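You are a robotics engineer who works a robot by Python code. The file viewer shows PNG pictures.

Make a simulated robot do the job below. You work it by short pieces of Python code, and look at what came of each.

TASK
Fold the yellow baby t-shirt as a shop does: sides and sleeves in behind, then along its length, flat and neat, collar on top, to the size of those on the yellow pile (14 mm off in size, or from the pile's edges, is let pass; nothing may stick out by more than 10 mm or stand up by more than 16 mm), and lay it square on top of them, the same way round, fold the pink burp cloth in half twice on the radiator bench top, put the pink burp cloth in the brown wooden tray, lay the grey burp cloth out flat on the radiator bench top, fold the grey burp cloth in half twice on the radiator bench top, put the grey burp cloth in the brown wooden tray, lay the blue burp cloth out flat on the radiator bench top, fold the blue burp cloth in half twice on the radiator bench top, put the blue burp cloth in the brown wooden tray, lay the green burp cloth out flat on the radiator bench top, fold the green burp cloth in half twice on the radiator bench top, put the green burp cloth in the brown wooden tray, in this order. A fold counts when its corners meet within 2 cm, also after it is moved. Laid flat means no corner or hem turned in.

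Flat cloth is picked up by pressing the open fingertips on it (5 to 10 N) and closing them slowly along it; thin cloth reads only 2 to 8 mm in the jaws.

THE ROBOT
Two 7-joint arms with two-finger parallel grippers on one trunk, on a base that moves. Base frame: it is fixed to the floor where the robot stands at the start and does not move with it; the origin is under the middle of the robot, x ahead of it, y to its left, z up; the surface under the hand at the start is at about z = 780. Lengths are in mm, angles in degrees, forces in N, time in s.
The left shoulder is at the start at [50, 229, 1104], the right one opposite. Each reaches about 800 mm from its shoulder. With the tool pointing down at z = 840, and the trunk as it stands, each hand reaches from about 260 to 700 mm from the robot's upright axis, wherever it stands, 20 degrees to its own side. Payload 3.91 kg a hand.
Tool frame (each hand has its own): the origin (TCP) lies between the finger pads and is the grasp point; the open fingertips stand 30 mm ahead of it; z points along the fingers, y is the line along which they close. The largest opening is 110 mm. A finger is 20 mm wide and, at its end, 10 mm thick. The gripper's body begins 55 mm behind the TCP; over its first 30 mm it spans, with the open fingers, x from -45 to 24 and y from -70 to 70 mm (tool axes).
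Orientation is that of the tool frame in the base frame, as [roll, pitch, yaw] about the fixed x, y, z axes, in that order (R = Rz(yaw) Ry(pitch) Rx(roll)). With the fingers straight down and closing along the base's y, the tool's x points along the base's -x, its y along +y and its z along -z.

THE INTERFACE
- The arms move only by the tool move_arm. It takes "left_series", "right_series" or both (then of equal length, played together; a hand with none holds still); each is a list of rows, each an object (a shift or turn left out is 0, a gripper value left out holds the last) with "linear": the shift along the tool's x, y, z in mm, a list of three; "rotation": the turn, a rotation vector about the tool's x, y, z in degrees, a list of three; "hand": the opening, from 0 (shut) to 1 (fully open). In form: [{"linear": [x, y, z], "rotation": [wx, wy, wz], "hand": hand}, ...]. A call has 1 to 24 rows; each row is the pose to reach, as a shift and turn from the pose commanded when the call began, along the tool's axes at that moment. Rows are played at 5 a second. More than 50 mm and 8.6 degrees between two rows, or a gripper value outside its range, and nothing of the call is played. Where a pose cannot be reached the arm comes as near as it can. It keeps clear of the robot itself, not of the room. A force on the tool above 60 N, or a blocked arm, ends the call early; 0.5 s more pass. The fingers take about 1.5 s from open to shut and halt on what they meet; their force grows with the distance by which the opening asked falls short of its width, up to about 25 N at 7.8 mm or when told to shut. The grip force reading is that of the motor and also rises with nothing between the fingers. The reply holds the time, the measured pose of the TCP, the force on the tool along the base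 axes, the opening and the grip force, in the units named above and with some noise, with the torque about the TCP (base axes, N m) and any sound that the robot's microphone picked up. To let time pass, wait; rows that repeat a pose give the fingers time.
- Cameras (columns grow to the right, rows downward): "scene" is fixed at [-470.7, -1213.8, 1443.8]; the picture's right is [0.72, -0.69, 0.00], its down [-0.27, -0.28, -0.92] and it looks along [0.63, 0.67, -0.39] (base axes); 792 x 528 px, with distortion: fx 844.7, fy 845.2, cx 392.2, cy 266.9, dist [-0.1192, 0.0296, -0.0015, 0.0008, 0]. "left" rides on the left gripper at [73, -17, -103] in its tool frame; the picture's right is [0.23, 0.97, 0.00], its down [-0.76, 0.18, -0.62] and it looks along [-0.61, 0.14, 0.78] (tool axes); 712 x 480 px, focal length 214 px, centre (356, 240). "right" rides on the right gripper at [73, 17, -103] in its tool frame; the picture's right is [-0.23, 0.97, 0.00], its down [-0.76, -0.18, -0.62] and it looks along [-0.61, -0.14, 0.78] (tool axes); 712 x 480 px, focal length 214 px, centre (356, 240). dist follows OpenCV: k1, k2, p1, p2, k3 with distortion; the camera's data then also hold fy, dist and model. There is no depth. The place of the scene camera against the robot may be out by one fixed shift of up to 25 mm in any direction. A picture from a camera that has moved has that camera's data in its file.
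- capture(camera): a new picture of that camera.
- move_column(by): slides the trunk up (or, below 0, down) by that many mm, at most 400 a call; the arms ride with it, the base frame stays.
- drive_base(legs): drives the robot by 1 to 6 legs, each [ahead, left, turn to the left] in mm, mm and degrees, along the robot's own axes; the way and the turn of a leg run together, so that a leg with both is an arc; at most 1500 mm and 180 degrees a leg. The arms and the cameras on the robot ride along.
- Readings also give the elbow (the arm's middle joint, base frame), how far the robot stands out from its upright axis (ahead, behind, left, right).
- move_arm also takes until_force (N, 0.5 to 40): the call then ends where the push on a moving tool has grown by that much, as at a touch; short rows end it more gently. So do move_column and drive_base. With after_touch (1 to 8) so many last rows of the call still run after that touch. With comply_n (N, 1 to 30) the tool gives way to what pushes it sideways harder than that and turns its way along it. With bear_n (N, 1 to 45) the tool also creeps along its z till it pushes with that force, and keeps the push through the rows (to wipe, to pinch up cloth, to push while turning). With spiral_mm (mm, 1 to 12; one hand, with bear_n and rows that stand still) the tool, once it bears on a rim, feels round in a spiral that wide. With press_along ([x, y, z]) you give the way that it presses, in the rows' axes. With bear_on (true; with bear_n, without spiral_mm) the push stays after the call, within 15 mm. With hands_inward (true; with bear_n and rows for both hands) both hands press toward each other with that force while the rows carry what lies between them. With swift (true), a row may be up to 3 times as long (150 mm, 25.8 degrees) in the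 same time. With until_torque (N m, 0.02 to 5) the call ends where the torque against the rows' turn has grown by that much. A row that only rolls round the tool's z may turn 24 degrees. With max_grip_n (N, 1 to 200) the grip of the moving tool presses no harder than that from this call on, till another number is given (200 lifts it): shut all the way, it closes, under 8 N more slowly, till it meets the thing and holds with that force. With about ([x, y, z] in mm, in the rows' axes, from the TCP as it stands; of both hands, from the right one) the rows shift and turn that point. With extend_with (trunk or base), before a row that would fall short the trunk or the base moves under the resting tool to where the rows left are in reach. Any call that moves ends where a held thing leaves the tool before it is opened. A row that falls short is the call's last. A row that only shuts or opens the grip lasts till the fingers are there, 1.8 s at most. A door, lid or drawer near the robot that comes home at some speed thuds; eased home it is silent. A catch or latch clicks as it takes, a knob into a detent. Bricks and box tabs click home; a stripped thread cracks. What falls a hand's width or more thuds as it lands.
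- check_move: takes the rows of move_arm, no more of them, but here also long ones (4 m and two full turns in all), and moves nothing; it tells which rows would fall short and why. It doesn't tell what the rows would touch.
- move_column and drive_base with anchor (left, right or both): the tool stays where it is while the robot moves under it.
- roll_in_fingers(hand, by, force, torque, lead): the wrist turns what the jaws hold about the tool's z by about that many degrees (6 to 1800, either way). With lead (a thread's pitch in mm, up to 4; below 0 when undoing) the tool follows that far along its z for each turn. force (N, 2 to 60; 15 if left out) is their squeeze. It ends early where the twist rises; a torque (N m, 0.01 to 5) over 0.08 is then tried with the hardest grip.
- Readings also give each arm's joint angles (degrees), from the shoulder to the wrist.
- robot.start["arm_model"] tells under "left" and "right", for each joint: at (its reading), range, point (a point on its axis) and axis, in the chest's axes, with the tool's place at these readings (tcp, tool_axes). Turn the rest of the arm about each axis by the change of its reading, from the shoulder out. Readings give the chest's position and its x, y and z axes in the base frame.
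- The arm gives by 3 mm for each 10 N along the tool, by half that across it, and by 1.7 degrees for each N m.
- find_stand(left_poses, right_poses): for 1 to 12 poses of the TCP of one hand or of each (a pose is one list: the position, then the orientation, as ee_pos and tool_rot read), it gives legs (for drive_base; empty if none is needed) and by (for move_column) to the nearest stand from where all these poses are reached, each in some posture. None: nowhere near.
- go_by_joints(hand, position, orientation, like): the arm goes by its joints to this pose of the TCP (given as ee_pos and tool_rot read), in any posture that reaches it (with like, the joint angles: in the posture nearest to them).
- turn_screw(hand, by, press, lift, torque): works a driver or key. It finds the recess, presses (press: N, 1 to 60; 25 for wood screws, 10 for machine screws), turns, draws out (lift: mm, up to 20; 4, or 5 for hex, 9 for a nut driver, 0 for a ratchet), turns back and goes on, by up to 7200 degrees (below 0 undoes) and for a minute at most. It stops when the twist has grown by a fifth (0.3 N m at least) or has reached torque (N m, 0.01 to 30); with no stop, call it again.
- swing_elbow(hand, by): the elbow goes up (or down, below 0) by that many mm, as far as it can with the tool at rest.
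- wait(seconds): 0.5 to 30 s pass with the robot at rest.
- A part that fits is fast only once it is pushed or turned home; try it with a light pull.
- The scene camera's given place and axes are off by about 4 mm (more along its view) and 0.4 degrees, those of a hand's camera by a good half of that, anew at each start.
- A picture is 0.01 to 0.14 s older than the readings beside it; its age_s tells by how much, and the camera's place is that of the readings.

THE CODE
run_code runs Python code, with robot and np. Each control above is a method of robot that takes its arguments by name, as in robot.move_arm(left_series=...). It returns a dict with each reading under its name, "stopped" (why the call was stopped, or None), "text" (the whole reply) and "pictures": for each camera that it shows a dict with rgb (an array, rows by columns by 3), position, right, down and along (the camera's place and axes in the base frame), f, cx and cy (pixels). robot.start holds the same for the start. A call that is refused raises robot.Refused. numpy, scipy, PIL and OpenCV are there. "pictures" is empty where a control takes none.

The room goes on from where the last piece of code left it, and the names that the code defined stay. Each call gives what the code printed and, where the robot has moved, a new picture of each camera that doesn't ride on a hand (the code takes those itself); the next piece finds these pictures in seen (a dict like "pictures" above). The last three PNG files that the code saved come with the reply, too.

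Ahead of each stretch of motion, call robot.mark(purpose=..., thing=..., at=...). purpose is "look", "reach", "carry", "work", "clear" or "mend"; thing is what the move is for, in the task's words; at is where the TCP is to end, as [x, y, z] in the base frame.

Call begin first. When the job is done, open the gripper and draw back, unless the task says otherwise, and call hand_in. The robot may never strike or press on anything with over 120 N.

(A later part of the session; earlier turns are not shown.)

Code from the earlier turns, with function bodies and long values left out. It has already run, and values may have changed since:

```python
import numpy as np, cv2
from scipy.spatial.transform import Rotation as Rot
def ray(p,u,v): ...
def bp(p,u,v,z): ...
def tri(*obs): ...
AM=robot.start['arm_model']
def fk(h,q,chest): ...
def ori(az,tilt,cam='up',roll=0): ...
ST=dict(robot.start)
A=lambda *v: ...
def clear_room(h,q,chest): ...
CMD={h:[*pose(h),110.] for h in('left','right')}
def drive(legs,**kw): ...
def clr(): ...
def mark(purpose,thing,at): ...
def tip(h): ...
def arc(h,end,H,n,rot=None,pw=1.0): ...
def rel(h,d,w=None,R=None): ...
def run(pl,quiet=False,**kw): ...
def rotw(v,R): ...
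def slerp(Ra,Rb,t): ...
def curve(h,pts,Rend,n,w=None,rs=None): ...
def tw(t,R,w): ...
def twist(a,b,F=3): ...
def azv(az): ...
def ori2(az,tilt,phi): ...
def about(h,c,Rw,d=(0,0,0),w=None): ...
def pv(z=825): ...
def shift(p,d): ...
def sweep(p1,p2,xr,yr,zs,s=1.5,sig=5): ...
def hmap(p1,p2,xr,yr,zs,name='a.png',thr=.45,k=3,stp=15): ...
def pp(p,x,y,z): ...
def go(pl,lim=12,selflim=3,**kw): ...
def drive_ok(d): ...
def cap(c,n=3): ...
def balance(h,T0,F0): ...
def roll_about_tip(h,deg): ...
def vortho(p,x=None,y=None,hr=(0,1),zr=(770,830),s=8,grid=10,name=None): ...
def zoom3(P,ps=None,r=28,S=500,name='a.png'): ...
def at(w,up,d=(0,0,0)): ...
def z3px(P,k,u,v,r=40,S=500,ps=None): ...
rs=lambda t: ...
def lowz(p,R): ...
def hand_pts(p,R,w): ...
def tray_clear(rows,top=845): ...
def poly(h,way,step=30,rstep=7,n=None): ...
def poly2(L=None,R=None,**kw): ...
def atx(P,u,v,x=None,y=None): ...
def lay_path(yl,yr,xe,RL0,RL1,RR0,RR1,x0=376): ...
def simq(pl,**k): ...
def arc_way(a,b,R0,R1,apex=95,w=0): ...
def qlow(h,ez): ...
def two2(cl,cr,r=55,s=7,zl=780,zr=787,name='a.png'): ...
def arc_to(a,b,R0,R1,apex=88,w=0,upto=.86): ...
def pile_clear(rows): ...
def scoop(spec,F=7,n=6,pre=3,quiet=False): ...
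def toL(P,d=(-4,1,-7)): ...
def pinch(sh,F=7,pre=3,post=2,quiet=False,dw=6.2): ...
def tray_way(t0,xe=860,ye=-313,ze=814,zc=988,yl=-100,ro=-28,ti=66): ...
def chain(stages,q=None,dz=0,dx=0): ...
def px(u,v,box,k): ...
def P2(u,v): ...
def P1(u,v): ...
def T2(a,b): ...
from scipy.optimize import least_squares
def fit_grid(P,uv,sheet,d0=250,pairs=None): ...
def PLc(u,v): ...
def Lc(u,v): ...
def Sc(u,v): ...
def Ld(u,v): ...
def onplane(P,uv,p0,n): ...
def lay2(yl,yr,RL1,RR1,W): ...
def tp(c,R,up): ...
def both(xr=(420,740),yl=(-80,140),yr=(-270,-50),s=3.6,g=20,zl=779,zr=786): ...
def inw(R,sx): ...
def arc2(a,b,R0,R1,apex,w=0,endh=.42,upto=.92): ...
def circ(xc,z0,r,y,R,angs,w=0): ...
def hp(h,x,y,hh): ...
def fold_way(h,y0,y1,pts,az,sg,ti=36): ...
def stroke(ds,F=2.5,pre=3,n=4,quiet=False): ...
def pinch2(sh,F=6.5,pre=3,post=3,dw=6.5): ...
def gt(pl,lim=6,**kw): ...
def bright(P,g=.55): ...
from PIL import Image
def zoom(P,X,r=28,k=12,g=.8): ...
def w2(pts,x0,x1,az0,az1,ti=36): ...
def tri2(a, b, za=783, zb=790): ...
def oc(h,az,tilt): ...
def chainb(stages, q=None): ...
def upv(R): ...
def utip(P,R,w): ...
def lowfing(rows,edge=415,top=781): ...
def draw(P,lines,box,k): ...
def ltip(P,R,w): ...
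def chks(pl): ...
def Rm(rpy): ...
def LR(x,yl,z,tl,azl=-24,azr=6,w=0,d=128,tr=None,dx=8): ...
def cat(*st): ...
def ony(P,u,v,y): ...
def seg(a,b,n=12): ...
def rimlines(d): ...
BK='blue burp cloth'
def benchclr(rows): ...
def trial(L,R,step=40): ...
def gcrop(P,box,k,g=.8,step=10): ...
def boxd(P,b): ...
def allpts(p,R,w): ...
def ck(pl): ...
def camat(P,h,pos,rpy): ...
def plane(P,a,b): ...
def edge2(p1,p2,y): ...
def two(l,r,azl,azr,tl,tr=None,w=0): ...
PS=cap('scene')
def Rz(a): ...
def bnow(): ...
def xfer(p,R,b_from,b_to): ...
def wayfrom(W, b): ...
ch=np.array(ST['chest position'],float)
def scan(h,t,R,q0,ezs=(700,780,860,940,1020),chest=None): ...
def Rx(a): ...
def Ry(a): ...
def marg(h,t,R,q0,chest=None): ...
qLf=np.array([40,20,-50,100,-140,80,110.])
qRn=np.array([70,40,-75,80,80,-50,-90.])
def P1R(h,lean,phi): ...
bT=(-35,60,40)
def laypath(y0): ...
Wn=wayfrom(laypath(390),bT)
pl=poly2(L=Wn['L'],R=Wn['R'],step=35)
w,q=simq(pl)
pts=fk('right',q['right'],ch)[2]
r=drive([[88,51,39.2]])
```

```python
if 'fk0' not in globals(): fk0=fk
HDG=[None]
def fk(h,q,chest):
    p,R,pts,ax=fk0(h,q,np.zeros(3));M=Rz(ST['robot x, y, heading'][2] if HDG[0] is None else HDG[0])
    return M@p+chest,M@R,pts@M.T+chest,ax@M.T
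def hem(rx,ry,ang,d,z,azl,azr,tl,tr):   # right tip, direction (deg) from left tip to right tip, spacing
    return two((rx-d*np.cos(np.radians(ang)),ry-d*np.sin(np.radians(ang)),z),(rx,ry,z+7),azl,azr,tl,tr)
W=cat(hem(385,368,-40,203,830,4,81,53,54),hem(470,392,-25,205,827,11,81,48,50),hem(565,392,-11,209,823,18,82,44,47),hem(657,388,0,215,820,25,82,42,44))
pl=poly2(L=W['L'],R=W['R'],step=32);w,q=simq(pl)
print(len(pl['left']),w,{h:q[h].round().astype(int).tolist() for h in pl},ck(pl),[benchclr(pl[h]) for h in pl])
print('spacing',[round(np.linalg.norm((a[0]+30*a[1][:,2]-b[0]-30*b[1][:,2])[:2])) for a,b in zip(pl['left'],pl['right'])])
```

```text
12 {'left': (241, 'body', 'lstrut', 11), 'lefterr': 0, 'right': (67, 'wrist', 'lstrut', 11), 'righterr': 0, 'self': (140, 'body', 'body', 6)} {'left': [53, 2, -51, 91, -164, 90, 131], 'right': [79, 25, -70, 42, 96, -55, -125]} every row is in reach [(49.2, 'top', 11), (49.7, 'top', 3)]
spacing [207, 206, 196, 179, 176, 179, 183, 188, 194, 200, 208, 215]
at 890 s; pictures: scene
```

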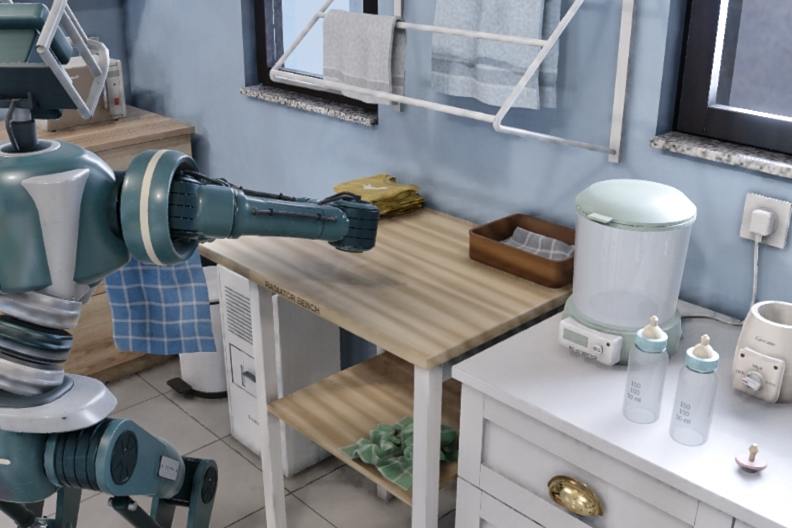

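```python
def sync2(W,step=32,rstep=7):
    from scipy.interpolate import PchipInterpolator as PC
    D={}
    for h,k in(('left','L'),('right','R')):
        T=np.vstack([tip(h)]+[np.asarray(t,float) for t,_,_ in W[k]]);Rs=[CMD[h][1]]+[R for _,R,_ in W[k]];Ws=[CMD[h][2]]+[w for _,_,w in W[k]]
        D[h]=(T,Rs,Ws,[max(np.linalg.norm(T[i+1]-T[i])/step,np.degrees(Rot.from_matrix(Rs[i].T@Rs[i+1]).magnitude())/rstep,abs(Ws[i+1]-Ws[i])/12,.3) for i in range(len(W[k]))])
    seg=np.maximum(D['left'][3],D['right'][3]);s=np.r_[0,np.cumsum(seg)];m=int(np.ceil(s[-1]))
    while True:
        pl={}
        for h,(T,Rs,Ws,_) in D.items():
            cs=PC(s,T);pl[h]=[]
            for u in np.linspace(0,s[-1],m+1)[1:]:
                i=min(np.searchsorted(s,u-1e-9,'left')-1,len(seg)-1);f=(u-s[i])/seg[i];R=slerp(Rs[i],Rs[i+1],min(f,1));pl[h].append((cs(u)-30*R[:,2],R,Ws[i]+(Ws[i+1]-Ws[i])*f))
        if all(np.linalg.norm(np.diff(np.array([CMD[h][0]]+[o[0] for o in pl[h]]),axis=0),axis=1).max()<46 for h in pl): return pl
        m+=1
def spacing(pl): return [round(np.linalg.norm((a[0]+30*a[1][:,2]-b[0]-30*b[1][:,2])[:2])) for a,b in zip(pl['left'],pl['right'])]
pl=sync2(W);print(spacing(pl))
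mark('carry',BK,pl['left'][-1][0]);go(pl)
PL=cap('left');PR=cap('right');PS=cap('scene')
Image.fromarray(np.hstack([bright(PL,.7)['rgb'],bright(PR,.7)['rgb']])).save('a.png')
```

```text
[203, 203, 203, 202, 203, 206, 207, 208, 209, 211, 213, 215]
{'left': (241, 'body', 'lstrut'), 'right': (67, 'wrist', 'lstrut'), 'self': (155, 'body', 'body')}
  reply: ['stops so far: 1']
t 892.6 stopped None base [-33.9, 59.2, 39.4] chest [-34.0, 59.2, 1023.9]
  left [423.7, 380.0, 841.6] [138.0, 0.0, 115.1] F [0.2, -0.4, -0.2] w 2.0 g 25.0 elb [58.1, 454.9, 876.9] q [60, 6, -60, 91, -156, 87, 140] err [-0.1  0.5 -0.7]
  right [654.1, 367.8, 848.9] [-136.2, 0.0, -8.1] F [0.2, -1.3, -0.5] w 2.8 g 6.4 elb [444.1, 6.1, 981.0] q [80, 26, -73, 42, 98, -54, -125] err [0.  0.4 0.3]
[(241, 'body', 'lstrut'), (67, 'wrist', 'lstrut')] (155, 'body', 'body')
at 894 s; pictures: scene, a.png
```

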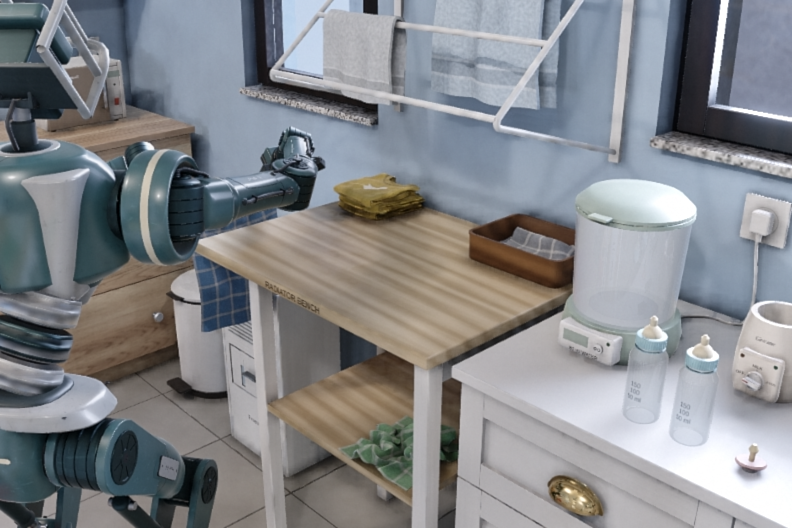

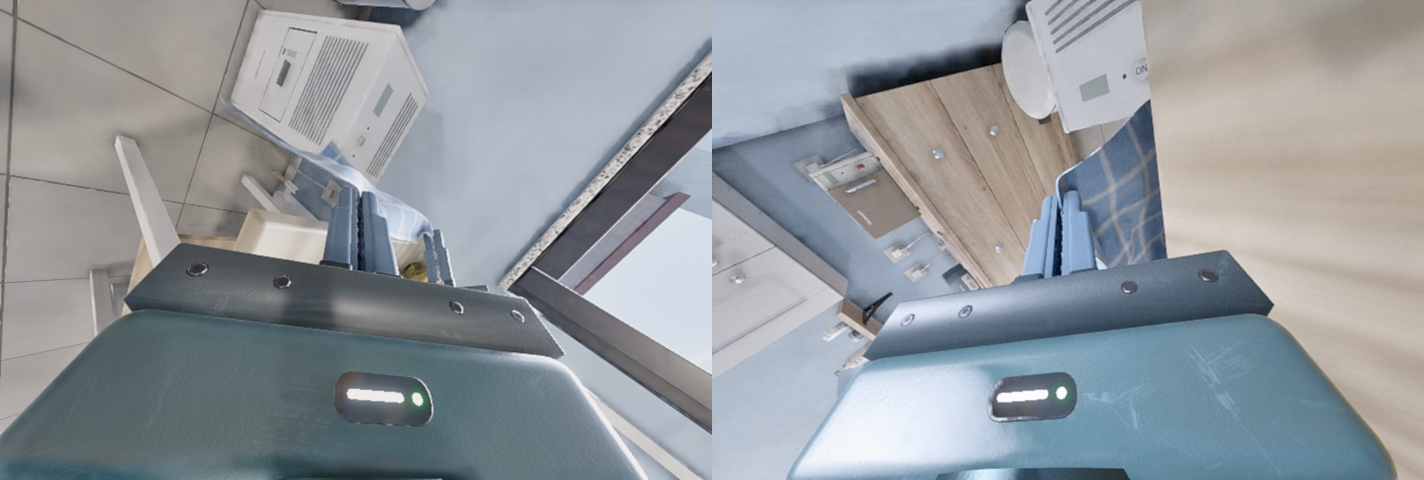

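```python
o,d=ray(PS,202,332);print('lower near corner',(o+d*(400-o[1])/d[1]).round())
def wleg(dx,dy,turn=0):
    hd=ST['robot x, y, heading'][2];v=Rz(-hd-turn/2)@A(dx,dy,0);k=1 if abs(turn)<1e-3 else np.radians(turn/2)/np.sin(np.radians(turn/2))
    return [float(v[0]*k),float(v[1]*k),float(turn)]
mark('work',BK,CMD['left'][0]+A(0,-480,0))
r=drive([wleg(0,-480)])
print([tip(h).round() for h in CMD])
PL=cap('left');PR=cap('right');PS=cap('scene')
Image.fromarray(np.hstack([bright(PL,.7)['rgb'],bright(PR,.7)['rgb']])).save('a.png')
```

```text
lower near corner [450. 400. 516.]
t 897.5 stopped None base [-28.3, -421.5, 39.4] chest [-29.0, -421.7, 1024.1]
  left [429.5, -102.6, 842.4] [137.9, 0.0, 114.9] F [0.2, -0.5, 0.2] w 2.0 g 25.2 elb [65.0, -26.9, 876.0] q [60, 6, -60, 91, -156, 87, 140] err [0. 0. 0.]
  right [660.1, -115.4, 848.7] [-136.2, -0.1, -8.3] F [0.1, -0.8, -0.3] w 2.8 g 5.6 elb [449.0, -476.9, 981.1] q [80, 26, -73, 42, 98, -54, -125] err [0. 0. 0.]
[array([448., -94., 820.]), array([663., -95., 827.])]
at 897 s; pictures: scene, a.png
```

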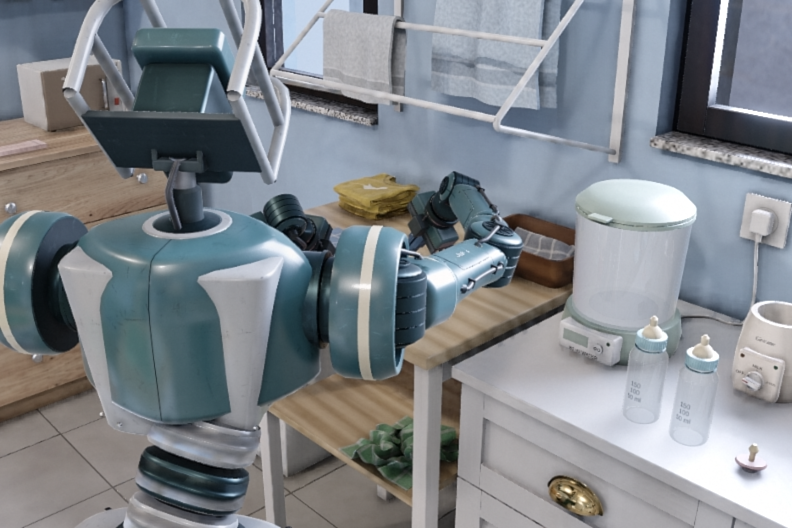

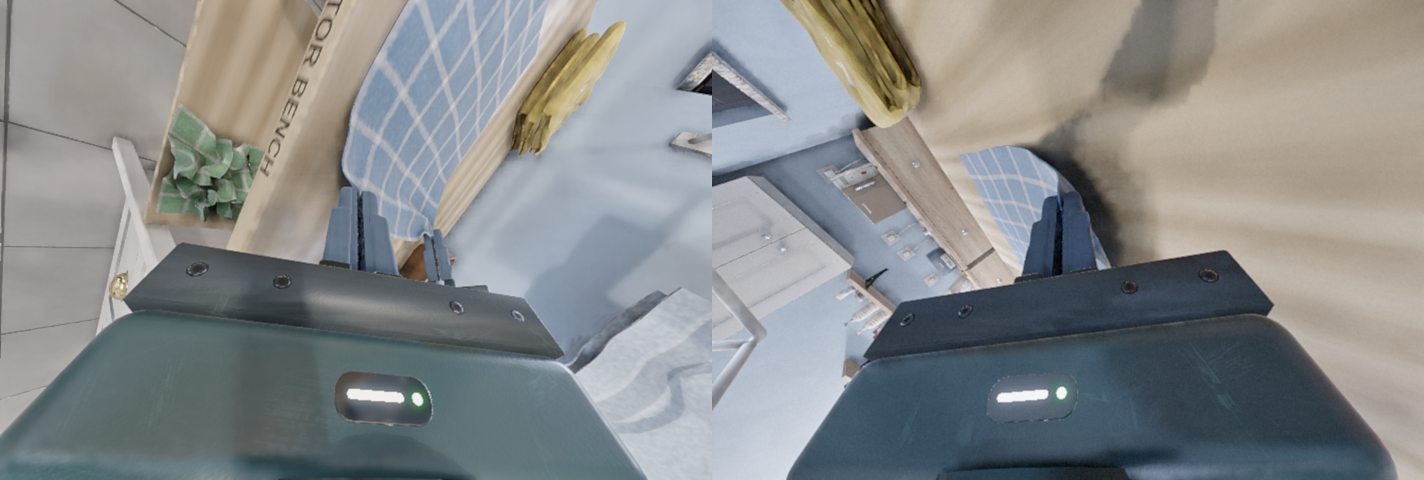

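```python
both((380,760),(-160,280),(-160,280),1.8,40,779,786)
Image.fromarray(np.hstack([gcrop(PL,(320,130,470,280),5,.9),gcrop(PR,(260,130,410,280),5,.9)])).save('a.png')
```

```text
at 897 s; pictures: o.png, a.png
```

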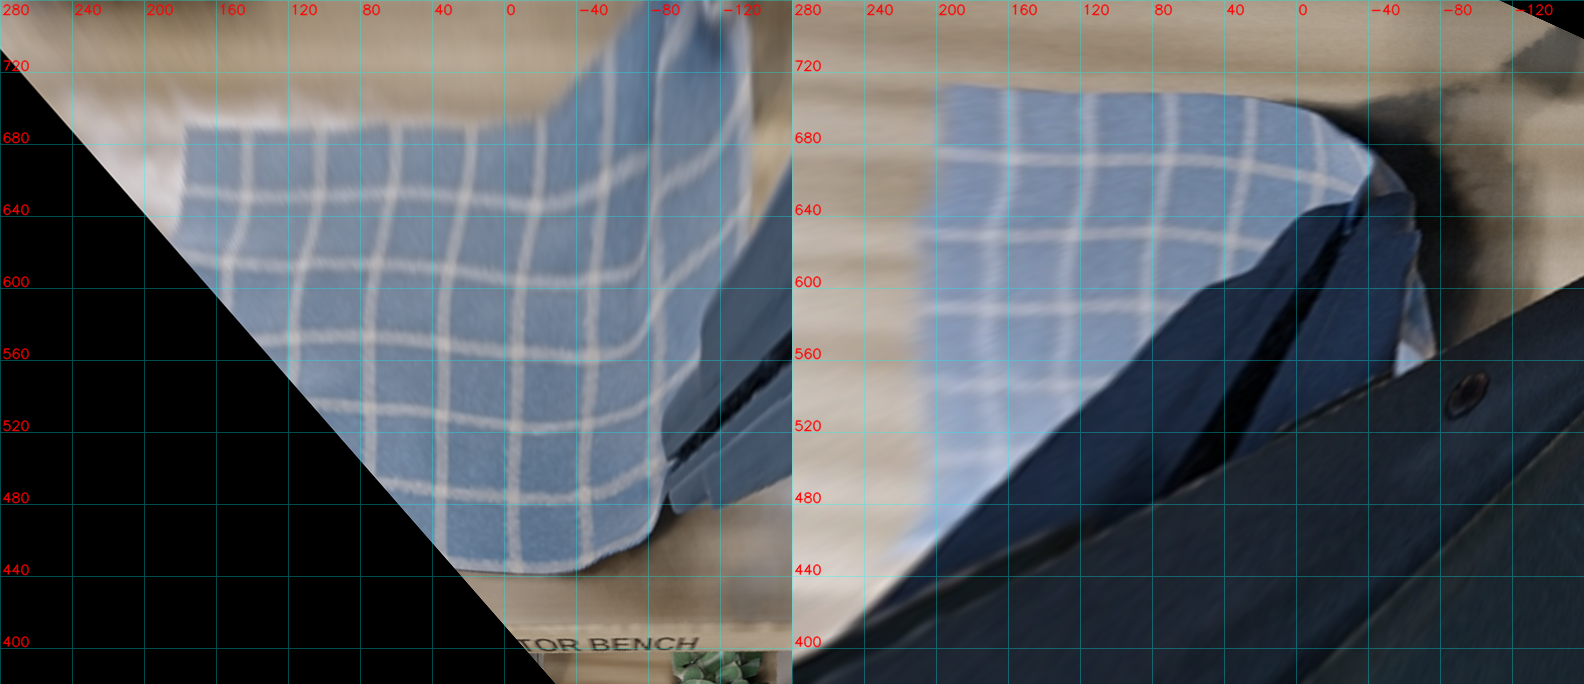

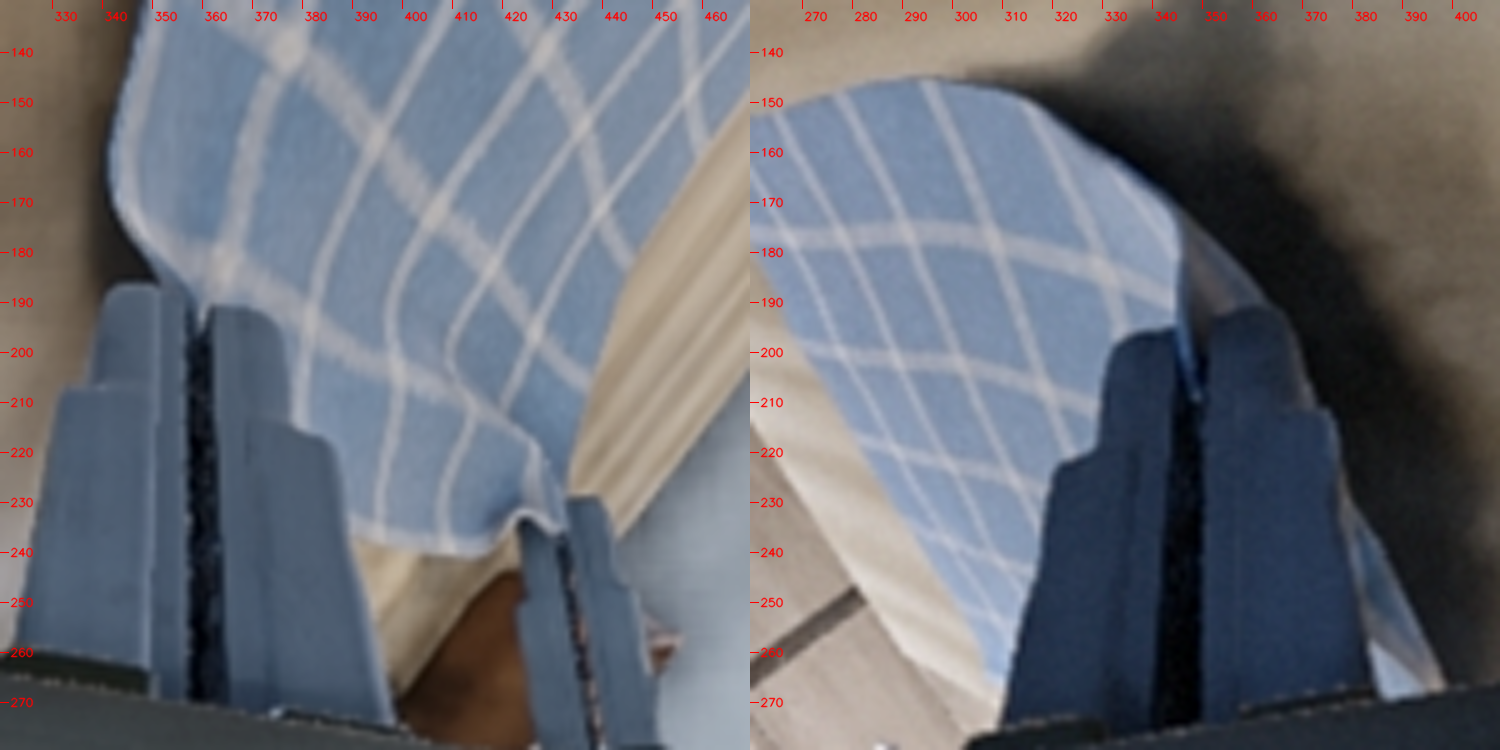

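```python
RL,RR=CMD['left'][1],CMD['right'][1]
l0=A(445,-117,790);r0=A(664,-116,802)
W=dict(L=[(A(446,-108,802),RL,0),(l0,RL,0)],R=[(A(664,-108,812),RR,0),(r0,RR,0)])
pl=sync2(W,step=10);mark('work',BK,pl['left'][-1][0]);go(pl,quiet=True);print(ST['left_ft_force'],ST['right_ft_force'])
W=dict(L=[(ltip(l0,RL,14),RL,14),(ltip(l0+A(-1,-2,0),RL,18),RL,18),(ltip(l0+A(-13,-24,1),RL,18),RL,18),(ltip(l0+A(-22,-36,30),RL,24),RL,24)],
       R=[(ltip(r0,RR,14),RR,14),(ltip(r0+A(0,-2,0),RR,18),RR,18),(ltip(r0+A(5,-27,1),RR,18),RR,18),(ltip(r0+A(4,-40,30),RR,24),RR,24)])
pl=sync2(W,step=12)
for h in pl: pl[h]=pl[h][:2]+[pl[h][1]]+pl[h][2:]
mark('clear',BK,pl['left'][-1][0]);go(pl)
PL=cap('left');PR=cap('right');PS=cap('scene')
both((380,760),(-160,280),(-160,280),1.8,40,779,791)
Image.fromarray(np.hstack([bright(PL,.7)['rgb'],bright(PR,.7)['rgb']])).save('a.png')
```

```text
{'left': (228, 'body', 'bar'), 'right': (83, 'fore', 'steril'), 'self': (157, 'body', 'body')}
  reply: ['stops so far: 1']
[0.4, 0.1, 0.1] [-0.1, -0.9, -0.1]
{'left': (226, 'body', 'bar'), 'right': (60, 'fore', 'steril'), 'self': (154, 'body', 'wrist')}
  reply: ['stops so far: 1']
t 901.7 stopped None base [-28.3, -421.7, 39.4] chest [-28.9, -422.0, 1024.0]
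  left [412.2, -157.3, 849.7] [137.9, -0.1, 114.9] F [-0.1, -0.5, 0.1] w 24.0 g 0.1 elb [77.1, -37.1, 881.1] q [61, 4, -66, 97, -156, 93, 148] err [-0.6  0.4 -0.6]
  right [667.0, -168.4, 861.6] [-136.1, -0.2, -8.5] F [0.1, -0.8, -0.5] w 25.0 g 0.1 elb [461.0, -534.0, 978.8] q [79, 36, -71, 54, 97, -56, -122] err [ 0.8 -0.4 -0.4]
[(228, 'body', 'bar'), (60, 'fore', 'steril')] (178, 'body', 'wrist')
at 902 s; pictures: scene, o.png, a.png
```

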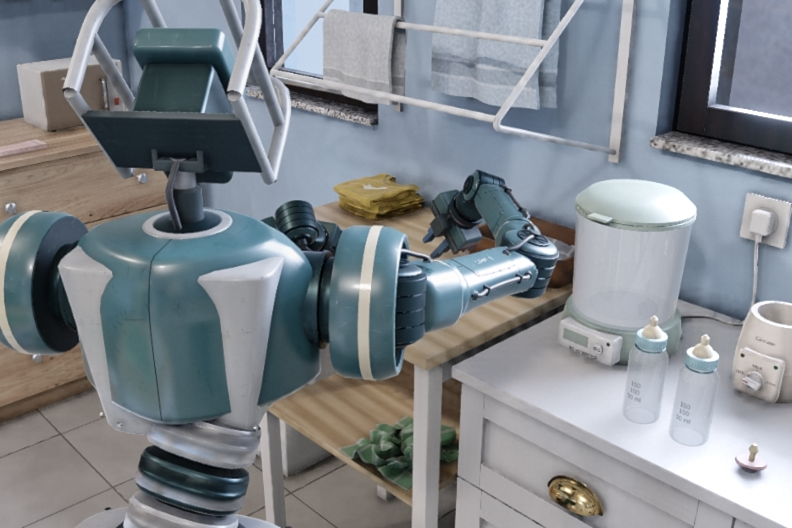

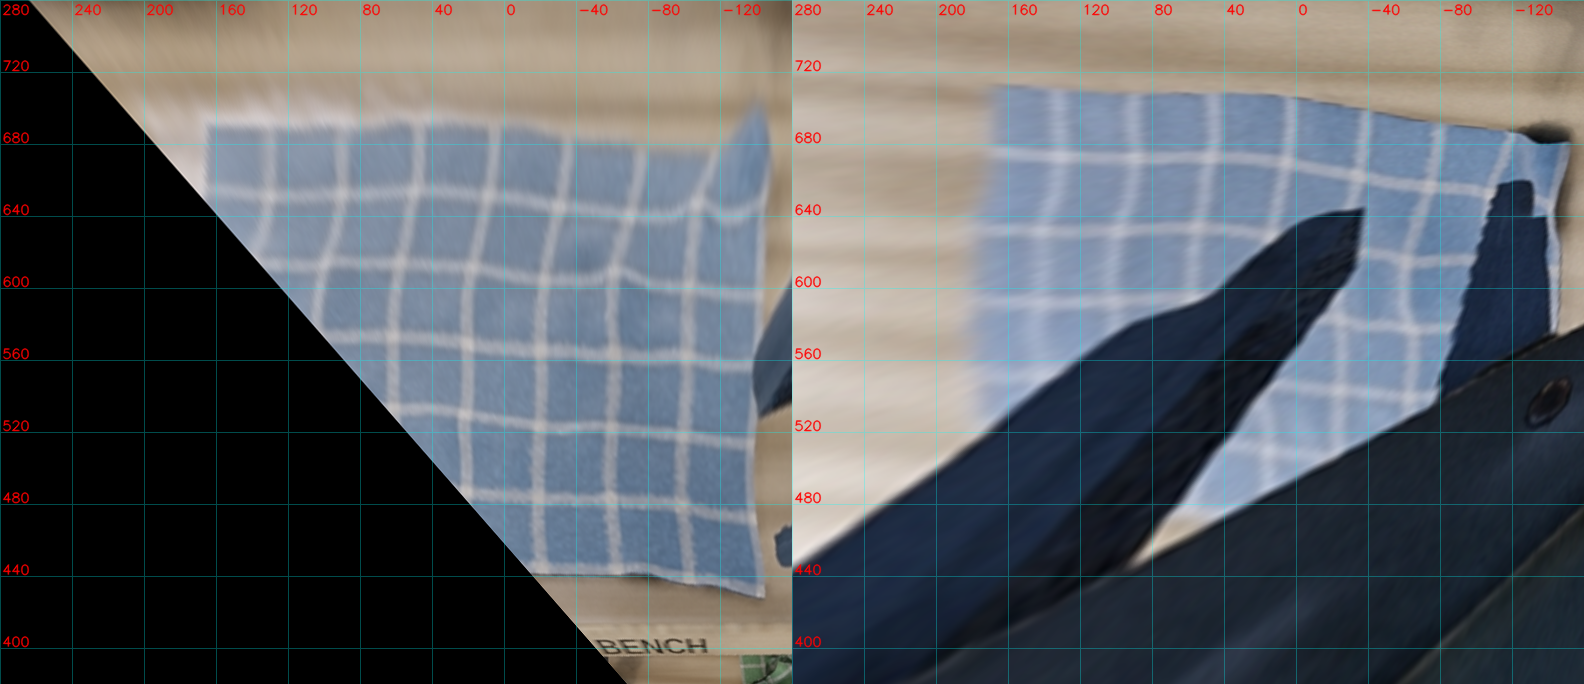

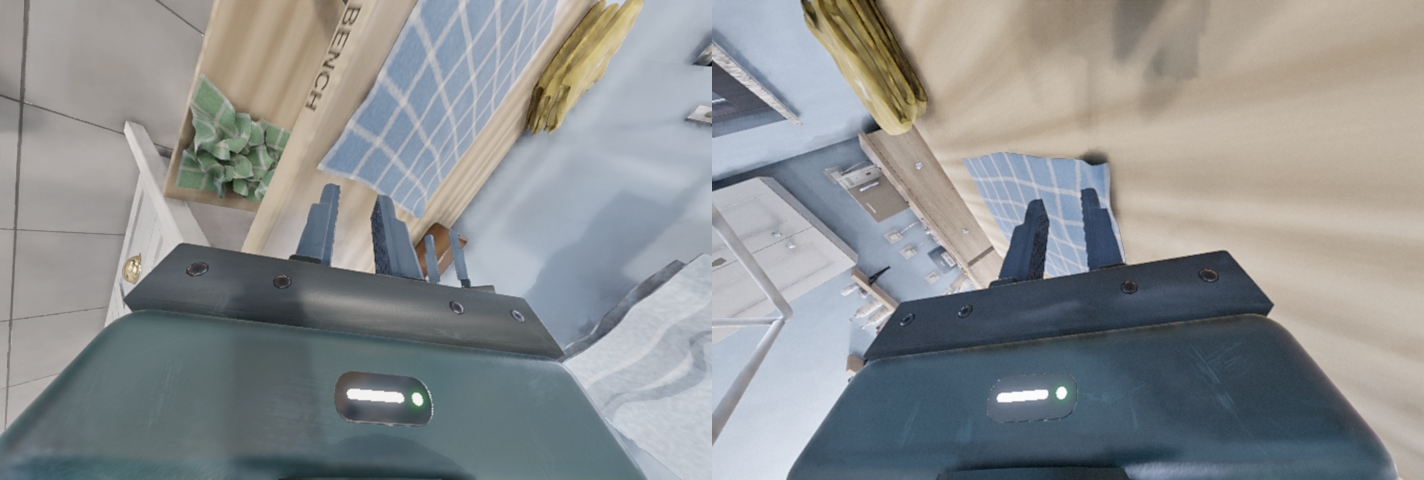

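```python
Image.fromarray(np.hstack([gcrop(PL,(380,180,440,235),12,.9),gcrop(PR,(355,135,415,190),12,.9)])).save('a.png')
print(tri((PL,419,217),(toL(PR),397,165)))
bF=(118,10,0)
RL1=ori2(-80,32,-3);RR1=ori2(92,38,2.5)
Wt=dict(L=[(A(665,140,850),RL1,38)],R=[(A(660,-120,857),RR1,32)])
Wn=wayfrom(Wt,bF);print([Wn[k][0][0].round() for k in 'LR'])
pl=sync2(Wn,step=35);w,q=simq(pl);print(len(pl['left']),w,{h:q[h].round().astype(int).tolist() for h in pl},ck(pl),[benchclr(pl[h]) for h in pl])
```

```text
(array([ 674.5, -146.9,  782.3]), [2.9, 2.9])
[array([312.,  26., 850.]), array([ 473., -178.,  857.])]
21 {'left': (233, 'body', 'bar', 0), 'lefterr': 0, 'right': (50, 'fore', 'steril', 4), 'righterr': np.float64(167.3), 'self': (155, 'fing', 'fing', 15)} {'left': [75, 39, -65, 82, -81, 81, -40], 'right': [126, 33, -147, 114, 78, -5, -172]} right hand would fall short: row 9, 10, 11, 12, 13, 14, 15, 16, 17, 18, 19, 20, 21 (row 9: joint 7 at its end (1 is at the shoulder); short by 7.0 mm and 5.0 degrees; another posture of the arm reaches the last pose; with extend_with the robot looks for a place from which the rows are in reach) [(30.3, 'top', 0), (42.0, 'top', 0)]
at 902 s; pictures: scene, a.png
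```

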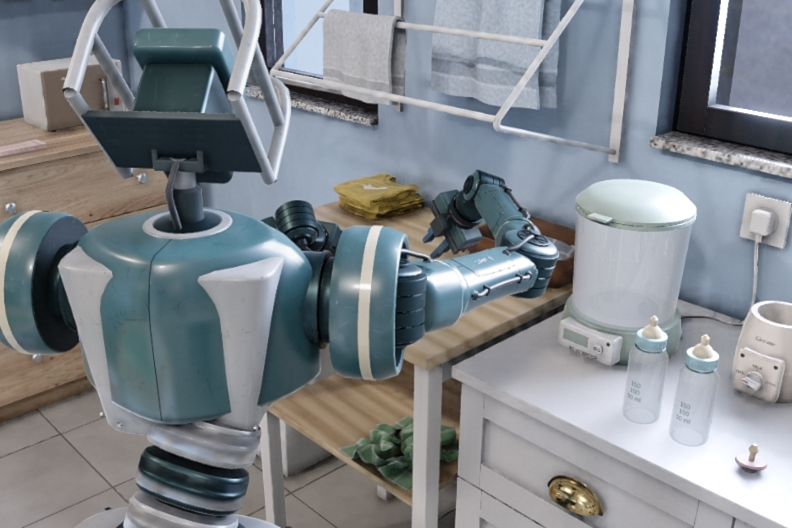

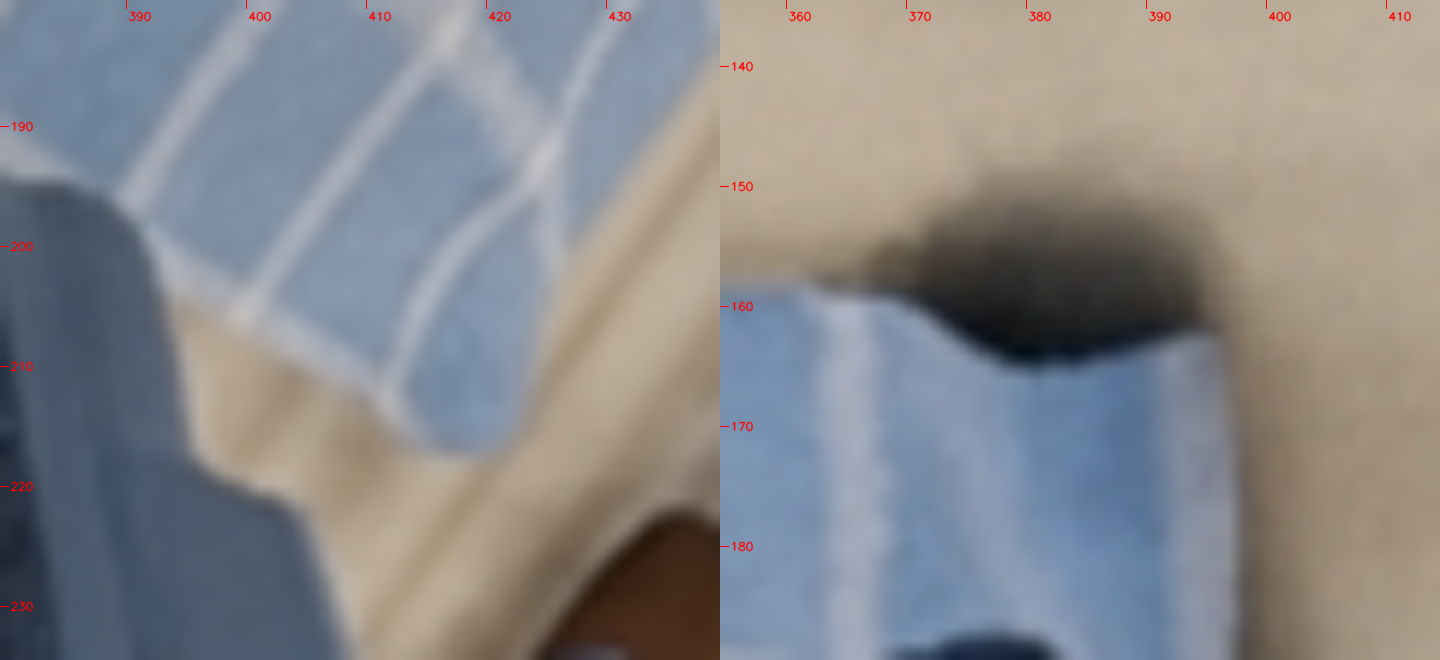

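```python
HDG[0]=0;cF=A(118,10,1024);cG=A(46,10,1024)
rng=np.random.default_rng(0)
def sols(h,t,R,c,n=14):
    lo,hi=np.array(AM[h]['range']).T;out={}
    for i in range(n):
        q0=np.r_[70,35,-70,80,rng.uniform(lo[4:]+20,hi[4:]-20)];e,m,q,el=marg(h,A(*t),R,q0,c)
        if e<1:
            k=(q[5]>0,round(q[6]/120))
            if k not in out or m>out[k][0]: out[k]=(m,q,el)
    return list(out.values())
for nm,R in(('up',ori2(92,38,2.5)),('up75',ori2(75,38,2.5)),('down',ori(92,30,'down'))):
    print('R',nm,sols('right',(660,-125,790),R,cF))
print('R land',sols('right',(460,-125,795),ori2(92,36,20),cG),sols('right',(460,-125,795),ori2(92,36,-20),cG))
print('L up',sols('left',(670,145,783),ori2(-80,32,-3),cF))
print('L land',sols('left',(470,145,790),ori2(-85,34,-20),cG),sols('left',(470,145,790),ori2(-85,34,20),cG))
HDG[0]=None
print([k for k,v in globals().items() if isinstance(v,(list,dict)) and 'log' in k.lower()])
```

```text
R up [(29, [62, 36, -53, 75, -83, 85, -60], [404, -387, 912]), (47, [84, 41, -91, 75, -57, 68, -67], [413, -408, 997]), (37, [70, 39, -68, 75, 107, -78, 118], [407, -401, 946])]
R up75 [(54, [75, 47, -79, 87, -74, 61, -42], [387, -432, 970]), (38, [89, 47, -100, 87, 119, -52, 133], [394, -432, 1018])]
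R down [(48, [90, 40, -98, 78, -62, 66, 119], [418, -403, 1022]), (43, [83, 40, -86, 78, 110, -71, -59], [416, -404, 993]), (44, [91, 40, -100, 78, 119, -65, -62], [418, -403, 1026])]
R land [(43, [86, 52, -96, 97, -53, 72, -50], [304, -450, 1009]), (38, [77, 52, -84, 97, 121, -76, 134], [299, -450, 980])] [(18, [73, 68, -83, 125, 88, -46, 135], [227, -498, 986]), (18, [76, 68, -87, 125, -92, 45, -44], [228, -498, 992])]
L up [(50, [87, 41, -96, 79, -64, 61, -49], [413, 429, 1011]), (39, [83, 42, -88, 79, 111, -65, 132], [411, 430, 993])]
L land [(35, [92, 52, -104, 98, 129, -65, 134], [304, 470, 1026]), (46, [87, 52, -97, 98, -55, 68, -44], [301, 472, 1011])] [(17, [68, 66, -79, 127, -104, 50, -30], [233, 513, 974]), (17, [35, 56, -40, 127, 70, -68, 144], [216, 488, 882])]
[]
at 902 s; pictures: none, as the robot has not moved
```

```python
import linecache
ks=[k for k,v in linecache.cache.items() if len(v)==4 and not k.startswith('/')]
print(len(ks),ks[-3:])
hit=[i for i,k in enumerate(ks) if 'pinch2(' in ''.join(linecache.cache[k][2]) and 'GK' in ''.join(linecache.cache[k][2])]
print(hit)
```

```text
418 ['code415', 'code416', 'code417']
[321, 334, 336, 339, 345, 351, 356, 417]
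at 902 s; pictures: none, as the robot has not moved
```

```python
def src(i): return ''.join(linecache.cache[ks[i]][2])
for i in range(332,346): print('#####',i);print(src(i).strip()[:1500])
```

```text
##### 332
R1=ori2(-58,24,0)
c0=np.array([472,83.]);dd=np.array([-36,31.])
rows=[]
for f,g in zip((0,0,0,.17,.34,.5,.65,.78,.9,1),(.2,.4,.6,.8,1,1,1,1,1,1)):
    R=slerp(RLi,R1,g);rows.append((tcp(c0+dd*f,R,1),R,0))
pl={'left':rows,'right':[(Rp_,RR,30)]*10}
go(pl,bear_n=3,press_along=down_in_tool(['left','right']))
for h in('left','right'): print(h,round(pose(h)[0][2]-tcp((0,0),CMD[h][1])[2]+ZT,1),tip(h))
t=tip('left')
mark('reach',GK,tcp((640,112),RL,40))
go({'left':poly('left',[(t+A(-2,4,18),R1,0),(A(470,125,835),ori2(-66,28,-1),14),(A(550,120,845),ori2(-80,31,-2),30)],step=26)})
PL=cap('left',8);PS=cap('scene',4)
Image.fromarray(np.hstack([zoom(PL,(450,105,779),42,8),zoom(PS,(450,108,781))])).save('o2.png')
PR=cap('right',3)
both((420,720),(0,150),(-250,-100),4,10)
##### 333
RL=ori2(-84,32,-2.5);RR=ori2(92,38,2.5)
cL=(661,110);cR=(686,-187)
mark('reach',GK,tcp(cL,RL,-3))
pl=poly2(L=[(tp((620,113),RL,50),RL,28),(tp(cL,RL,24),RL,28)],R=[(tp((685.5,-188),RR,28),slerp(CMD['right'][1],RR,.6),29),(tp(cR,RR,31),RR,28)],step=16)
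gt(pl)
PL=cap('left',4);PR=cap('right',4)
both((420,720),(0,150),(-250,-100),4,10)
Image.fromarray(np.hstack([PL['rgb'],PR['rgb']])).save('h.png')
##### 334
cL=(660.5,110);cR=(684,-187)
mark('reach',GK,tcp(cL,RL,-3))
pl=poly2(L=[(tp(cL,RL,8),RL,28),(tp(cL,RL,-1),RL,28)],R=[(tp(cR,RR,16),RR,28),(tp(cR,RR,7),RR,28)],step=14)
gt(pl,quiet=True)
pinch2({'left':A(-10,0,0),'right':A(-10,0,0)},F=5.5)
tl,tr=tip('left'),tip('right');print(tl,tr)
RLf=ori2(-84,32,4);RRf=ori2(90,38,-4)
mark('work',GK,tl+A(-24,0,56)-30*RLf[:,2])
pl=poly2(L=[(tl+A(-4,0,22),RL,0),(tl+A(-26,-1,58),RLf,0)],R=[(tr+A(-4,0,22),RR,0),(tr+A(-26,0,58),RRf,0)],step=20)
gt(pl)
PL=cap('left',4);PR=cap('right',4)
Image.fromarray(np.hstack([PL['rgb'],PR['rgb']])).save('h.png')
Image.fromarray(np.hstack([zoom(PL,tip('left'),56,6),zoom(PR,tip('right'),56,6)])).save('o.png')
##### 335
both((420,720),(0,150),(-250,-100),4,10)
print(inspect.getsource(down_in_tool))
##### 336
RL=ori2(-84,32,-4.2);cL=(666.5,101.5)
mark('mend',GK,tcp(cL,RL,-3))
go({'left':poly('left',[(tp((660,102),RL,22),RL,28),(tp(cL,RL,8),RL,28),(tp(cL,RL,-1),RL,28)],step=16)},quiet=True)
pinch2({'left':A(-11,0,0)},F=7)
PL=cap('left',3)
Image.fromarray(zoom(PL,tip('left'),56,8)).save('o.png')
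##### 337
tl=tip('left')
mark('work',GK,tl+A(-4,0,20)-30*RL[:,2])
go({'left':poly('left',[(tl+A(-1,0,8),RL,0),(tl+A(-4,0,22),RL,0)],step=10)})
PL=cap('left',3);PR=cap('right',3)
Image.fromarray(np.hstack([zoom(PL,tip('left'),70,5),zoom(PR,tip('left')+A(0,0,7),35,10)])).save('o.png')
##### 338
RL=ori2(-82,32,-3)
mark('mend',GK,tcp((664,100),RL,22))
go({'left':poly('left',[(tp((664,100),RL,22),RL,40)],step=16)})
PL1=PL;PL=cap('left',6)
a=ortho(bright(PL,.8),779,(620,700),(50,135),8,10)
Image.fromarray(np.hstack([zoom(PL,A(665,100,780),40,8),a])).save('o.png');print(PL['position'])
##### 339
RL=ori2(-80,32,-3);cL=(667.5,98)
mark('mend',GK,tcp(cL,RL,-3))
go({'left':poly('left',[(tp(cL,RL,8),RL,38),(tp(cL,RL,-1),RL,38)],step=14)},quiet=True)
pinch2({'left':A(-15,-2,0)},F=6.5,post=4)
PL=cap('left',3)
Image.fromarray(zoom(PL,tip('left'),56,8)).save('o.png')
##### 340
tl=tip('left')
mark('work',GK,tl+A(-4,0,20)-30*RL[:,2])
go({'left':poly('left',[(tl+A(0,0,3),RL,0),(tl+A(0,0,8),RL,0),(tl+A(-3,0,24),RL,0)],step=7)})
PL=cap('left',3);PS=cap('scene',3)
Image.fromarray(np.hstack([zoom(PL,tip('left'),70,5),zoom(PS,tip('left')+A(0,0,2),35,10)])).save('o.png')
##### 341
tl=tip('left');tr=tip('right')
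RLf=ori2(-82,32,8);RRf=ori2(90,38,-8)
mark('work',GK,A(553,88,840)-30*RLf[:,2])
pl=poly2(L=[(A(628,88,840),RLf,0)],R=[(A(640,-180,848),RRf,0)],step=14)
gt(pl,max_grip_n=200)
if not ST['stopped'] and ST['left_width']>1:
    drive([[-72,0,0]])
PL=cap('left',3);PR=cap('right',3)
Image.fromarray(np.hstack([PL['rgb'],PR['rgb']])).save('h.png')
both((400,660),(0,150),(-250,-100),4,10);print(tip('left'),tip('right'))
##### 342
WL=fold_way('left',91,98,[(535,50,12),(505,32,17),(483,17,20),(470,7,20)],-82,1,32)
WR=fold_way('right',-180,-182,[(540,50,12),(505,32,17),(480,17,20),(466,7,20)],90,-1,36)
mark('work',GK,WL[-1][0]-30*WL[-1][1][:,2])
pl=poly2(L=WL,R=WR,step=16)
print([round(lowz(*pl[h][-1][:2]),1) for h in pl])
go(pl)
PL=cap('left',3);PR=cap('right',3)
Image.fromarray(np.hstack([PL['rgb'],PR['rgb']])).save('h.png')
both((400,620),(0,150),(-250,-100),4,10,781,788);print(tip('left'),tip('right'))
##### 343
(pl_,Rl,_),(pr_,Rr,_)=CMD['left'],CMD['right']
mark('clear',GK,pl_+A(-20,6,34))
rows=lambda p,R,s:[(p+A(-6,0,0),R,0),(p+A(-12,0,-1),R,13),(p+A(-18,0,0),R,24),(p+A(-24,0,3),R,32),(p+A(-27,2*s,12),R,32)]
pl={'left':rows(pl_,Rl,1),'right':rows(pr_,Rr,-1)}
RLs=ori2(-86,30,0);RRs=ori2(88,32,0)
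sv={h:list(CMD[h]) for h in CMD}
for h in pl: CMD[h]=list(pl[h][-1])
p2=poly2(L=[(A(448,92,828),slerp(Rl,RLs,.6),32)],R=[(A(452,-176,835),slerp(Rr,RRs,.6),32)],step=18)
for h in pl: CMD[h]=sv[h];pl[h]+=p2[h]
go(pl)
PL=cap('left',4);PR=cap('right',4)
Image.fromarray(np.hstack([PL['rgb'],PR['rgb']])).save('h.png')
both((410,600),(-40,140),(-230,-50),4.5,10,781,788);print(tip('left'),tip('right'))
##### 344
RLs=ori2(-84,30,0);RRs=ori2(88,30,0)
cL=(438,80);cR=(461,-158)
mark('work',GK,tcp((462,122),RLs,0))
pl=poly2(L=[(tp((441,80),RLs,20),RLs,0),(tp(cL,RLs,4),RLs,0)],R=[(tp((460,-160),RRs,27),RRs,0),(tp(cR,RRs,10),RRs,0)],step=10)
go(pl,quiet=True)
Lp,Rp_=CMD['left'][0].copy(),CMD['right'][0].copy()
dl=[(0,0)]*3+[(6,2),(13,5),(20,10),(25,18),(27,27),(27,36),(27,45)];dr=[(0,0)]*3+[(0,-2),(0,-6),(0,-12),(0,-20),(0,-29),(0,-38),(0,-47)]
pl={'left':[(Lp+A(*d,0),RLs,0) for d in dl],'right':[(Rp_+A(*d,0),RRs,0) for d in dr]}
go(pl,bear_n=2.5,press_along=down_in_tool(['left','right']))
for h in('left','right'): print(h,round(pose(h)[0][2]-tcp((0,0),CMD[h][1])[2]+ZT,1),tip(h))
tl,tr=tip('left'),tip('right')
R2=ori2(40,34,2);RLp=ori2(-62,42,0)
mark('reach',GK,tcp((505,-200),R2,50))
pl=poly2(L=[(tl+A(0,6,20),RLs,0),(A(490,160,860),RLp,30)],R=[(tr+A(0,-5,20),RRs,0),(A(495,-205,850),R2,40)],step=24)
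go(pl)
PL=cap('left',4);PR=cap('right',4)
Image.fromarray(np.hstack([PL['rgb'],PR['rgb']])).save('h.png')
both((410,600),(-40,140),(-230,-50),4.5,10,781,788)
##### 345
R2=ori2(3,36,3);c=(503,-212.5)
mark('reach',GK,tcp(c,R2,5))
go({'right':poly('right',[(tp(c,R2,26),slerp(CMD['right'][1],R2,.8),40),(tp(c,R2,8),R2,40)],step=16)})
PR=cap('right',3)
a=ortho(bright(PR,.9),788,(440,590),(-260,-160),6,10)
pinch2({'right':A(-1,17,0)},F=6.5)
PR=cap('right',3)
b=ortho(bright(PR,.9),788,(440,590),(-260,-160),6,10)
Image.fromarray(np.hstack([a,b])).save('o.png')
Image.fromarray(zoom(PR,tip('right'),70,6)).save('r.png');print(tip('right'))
at 902 s; pictures: none, as the robot has not moved
```

```python
def ori3(az,tilt,phi): return rotw(azv(az)*phi,ori(az,tilt,'down'))
RL1=ori3(-84,31,-2.5);RR1=ori3(88,33,2.5)
Wt=dict(L=[(A(668,142,850),RL1,38)],R=[(A(655,-122,857),RR1,38)])
Wn=wayfrom(Wt,bF)
pl=sync2(Wn,step=35);w,q=simq(pl);print(len(pl['left']),w,{h:q[h].round().astype(int).tolist() for h in pl},ck(pl),[benchclr(pl[h]) for h in pl])
def sweep(leg,q,ends):
    b0=bnow();b=np.array(b0,float);n=16;out=[]
    for i in range(n):
        th=b[2]+leg[2]/n/2;b[:2]+=(Rz(th)@A(leg[0],leg[1],0))[:2]/n;b[2]+=leg[2]/n;HDG[0]=b[2];c=A(b[0],b[1],ST['chest position'][2])
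        rows={h:[xfer(ends[h][0],ends[h][1],b0,b)+(ends[h][2],)] for h in ends}
        out.append((min(clear_room(h,q[h],c) for h in q),min(tray_clear(rows[h])[0] for h in rows),min(benchclr(rows[h])[0] for h in rows),[pile_clear(rows[h]) for h in rows],b.round().tolist()))
    HDG[0]=None;return out
leg=wleg(bF[0]-bnow()[0],bF[1]-bnow()[1],-bnow()[2]);print(leg)
for o in sweep(leg,q,{h:pl[h][-1] for h in pl})[::2]+sweep(leg,q,{h:pl[h][-1] for h in pl})[-1:]: print(o)
```

```text
9 {'left': (229, 'body', 'bar', 0), 'lefterr': 0, 'right': (40, 'wrist', 'bar', 5), 'righterr': 0, 'self': (176, 'body', 'body', 0)} {'left': [59, 23, -29, 79, -107, 106, 134], 'right': [83, 41, -76, 80, 110, -79, -50]} every row is in reach [(34.7, 'top', 0), (43.6, 'top', 0)]
[288.92025205503853, 364.25037928402816, -39.4]
((43, 'wrist', 'bar'), np.float64(216.3), 67.3, [np.float64(401.1), np.float64(370.5)], [-28.0, -393.0, 37.0])
((40, 'wrist', 'bar'), np.float64(198.6), 64.6, [np.float64(356.4), np.float64(350.7)], [-24.0, -335.0, 32.0])
((39, 'wrist', 'bar'), np.float64(180.2), 60.6, [np.float64(311.6), np.float64(332.9)], [-15.0, -277.0, 27.0])
((39, 'wrist', 'bar'), np.float64(161.9), 60.6, [np.float64(266.6), np.float64(317.6)], [-1.0, -221.0, 22.0])
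((41, 'wrist', 'bar'), np.float64(143.9), 60.6, [np.float64(221.9), np.float64(305.2)], [17.0, -166.0, 17.0])
((46, 'fore', 'bar'), np.float64(126.7), 60.6, [np.float64(178.4), np.float64(292.4)], [41.0, -113.0, 12.0])
((31, 'wrist', 'lstrut'), np.float64(110.4), 60.6, [np.float64(131.6), np.float64(279.1)], [68.0, -62.0, 7.0])
((16, 'wrist', 'lstrut'), np.float64(95.8), 60.6, [np.float64(86.3), np.float64(269.5)], [100.0, -13.0, 2.0])
((8, 'wrist', 'lstrut'), np.float64(89.3), 60.6, [np.float64(68.6), np.float64(266.3)], [118.0, 10.0, 0.0])
at 902 s; pictures: scene
```

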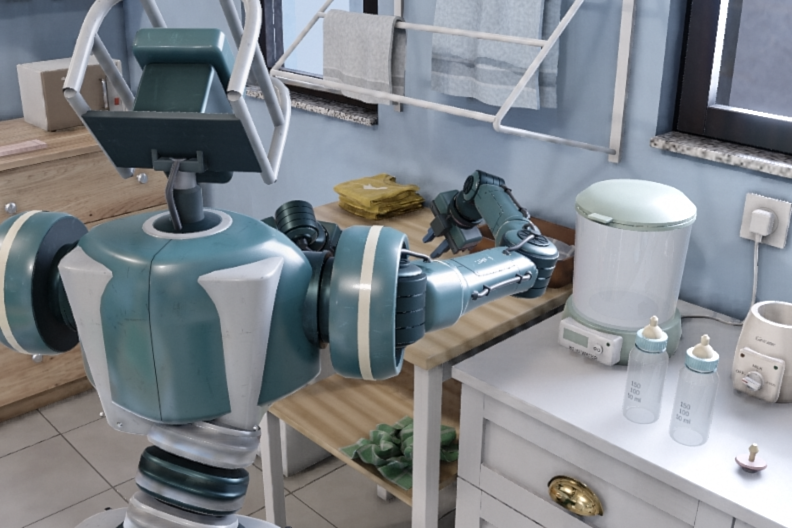

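```python
RL1=ori3(-84,36,-2.5);RR1=ori3(88,36,2.5)
Wt=dict(L=[(A(650,142,828),RL1,38)],R=[(A(645,-122,840),RR1,38)])
Wn=wayfrom(Wt,bF)
pl=sync2(Wn,step=35);w,q=simq(pl)
sw=sweep(leg,q,{h:pl[h][-1] for h in pl});print(min(s[0] for s in sw),min(s[2] for s in sw),[benchclr(pl[h]) for h in pl])
assert min(s[0] for s in sw)[0]>30
mark('reach',BK,A(650,142,828)-30*RL1[:,2]);go(pl,quiet=True)
r=drive([leg])
print([tip(h).round() for h in CMD]);clr()
PL=cap('left',4);PR=cap('right',4);PS=cap('scene')
both((400,740),(-170,230),(-170,230),2,20,779,786)
Image.fromarray(np.hstack([bright(PL,.8)['rgb'],bright(PR,.8)['rgb']])).save('a.png')
```

```text
(47, 'wrist', 'lstrut') 37.9 [(32.1, 'top', 0), (41.5, 'top', 1)]
{'left': (231, 'body', 'bar'), 'right': (55, 'wrist', 'bar'), 'self': (178, 'body', 'body')}
  reply: ['stops so far: 1']
t 907.9 stopped None base [115.6, 10.0, 0.1] chest [115.3, 11.0, 1023.6]
  left [646.4, 163.5, 851.7] [-177.1, 36.2, 97.8] F [0.4, -0.4, 0.0] w 38.0 g 0.1 elb [394.1, 374.9, 864.1] q [52, 27, -28, 85, -102, 100, 134] err [0. 0. 0.]
  right [644.4, -137.3, 864.1] [176.8, 35.8, -93.5] F [-0.3, 0.0, -0.8] w 38.2 g 0.1 elb [401.1, -418.0, 989.0] q [80, 44, -76, 83, 112, -75, -52] err [0. 0. 0.]
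[array([647., 146., 828.]), array([ 644., -120.,  840.])]
[(49, 'wrist', 'lstrut'), (70, 'fore', 'bar')] (234, 'fing', 'fing')
at 908 s; pictures: scene, o.png, a.png
```

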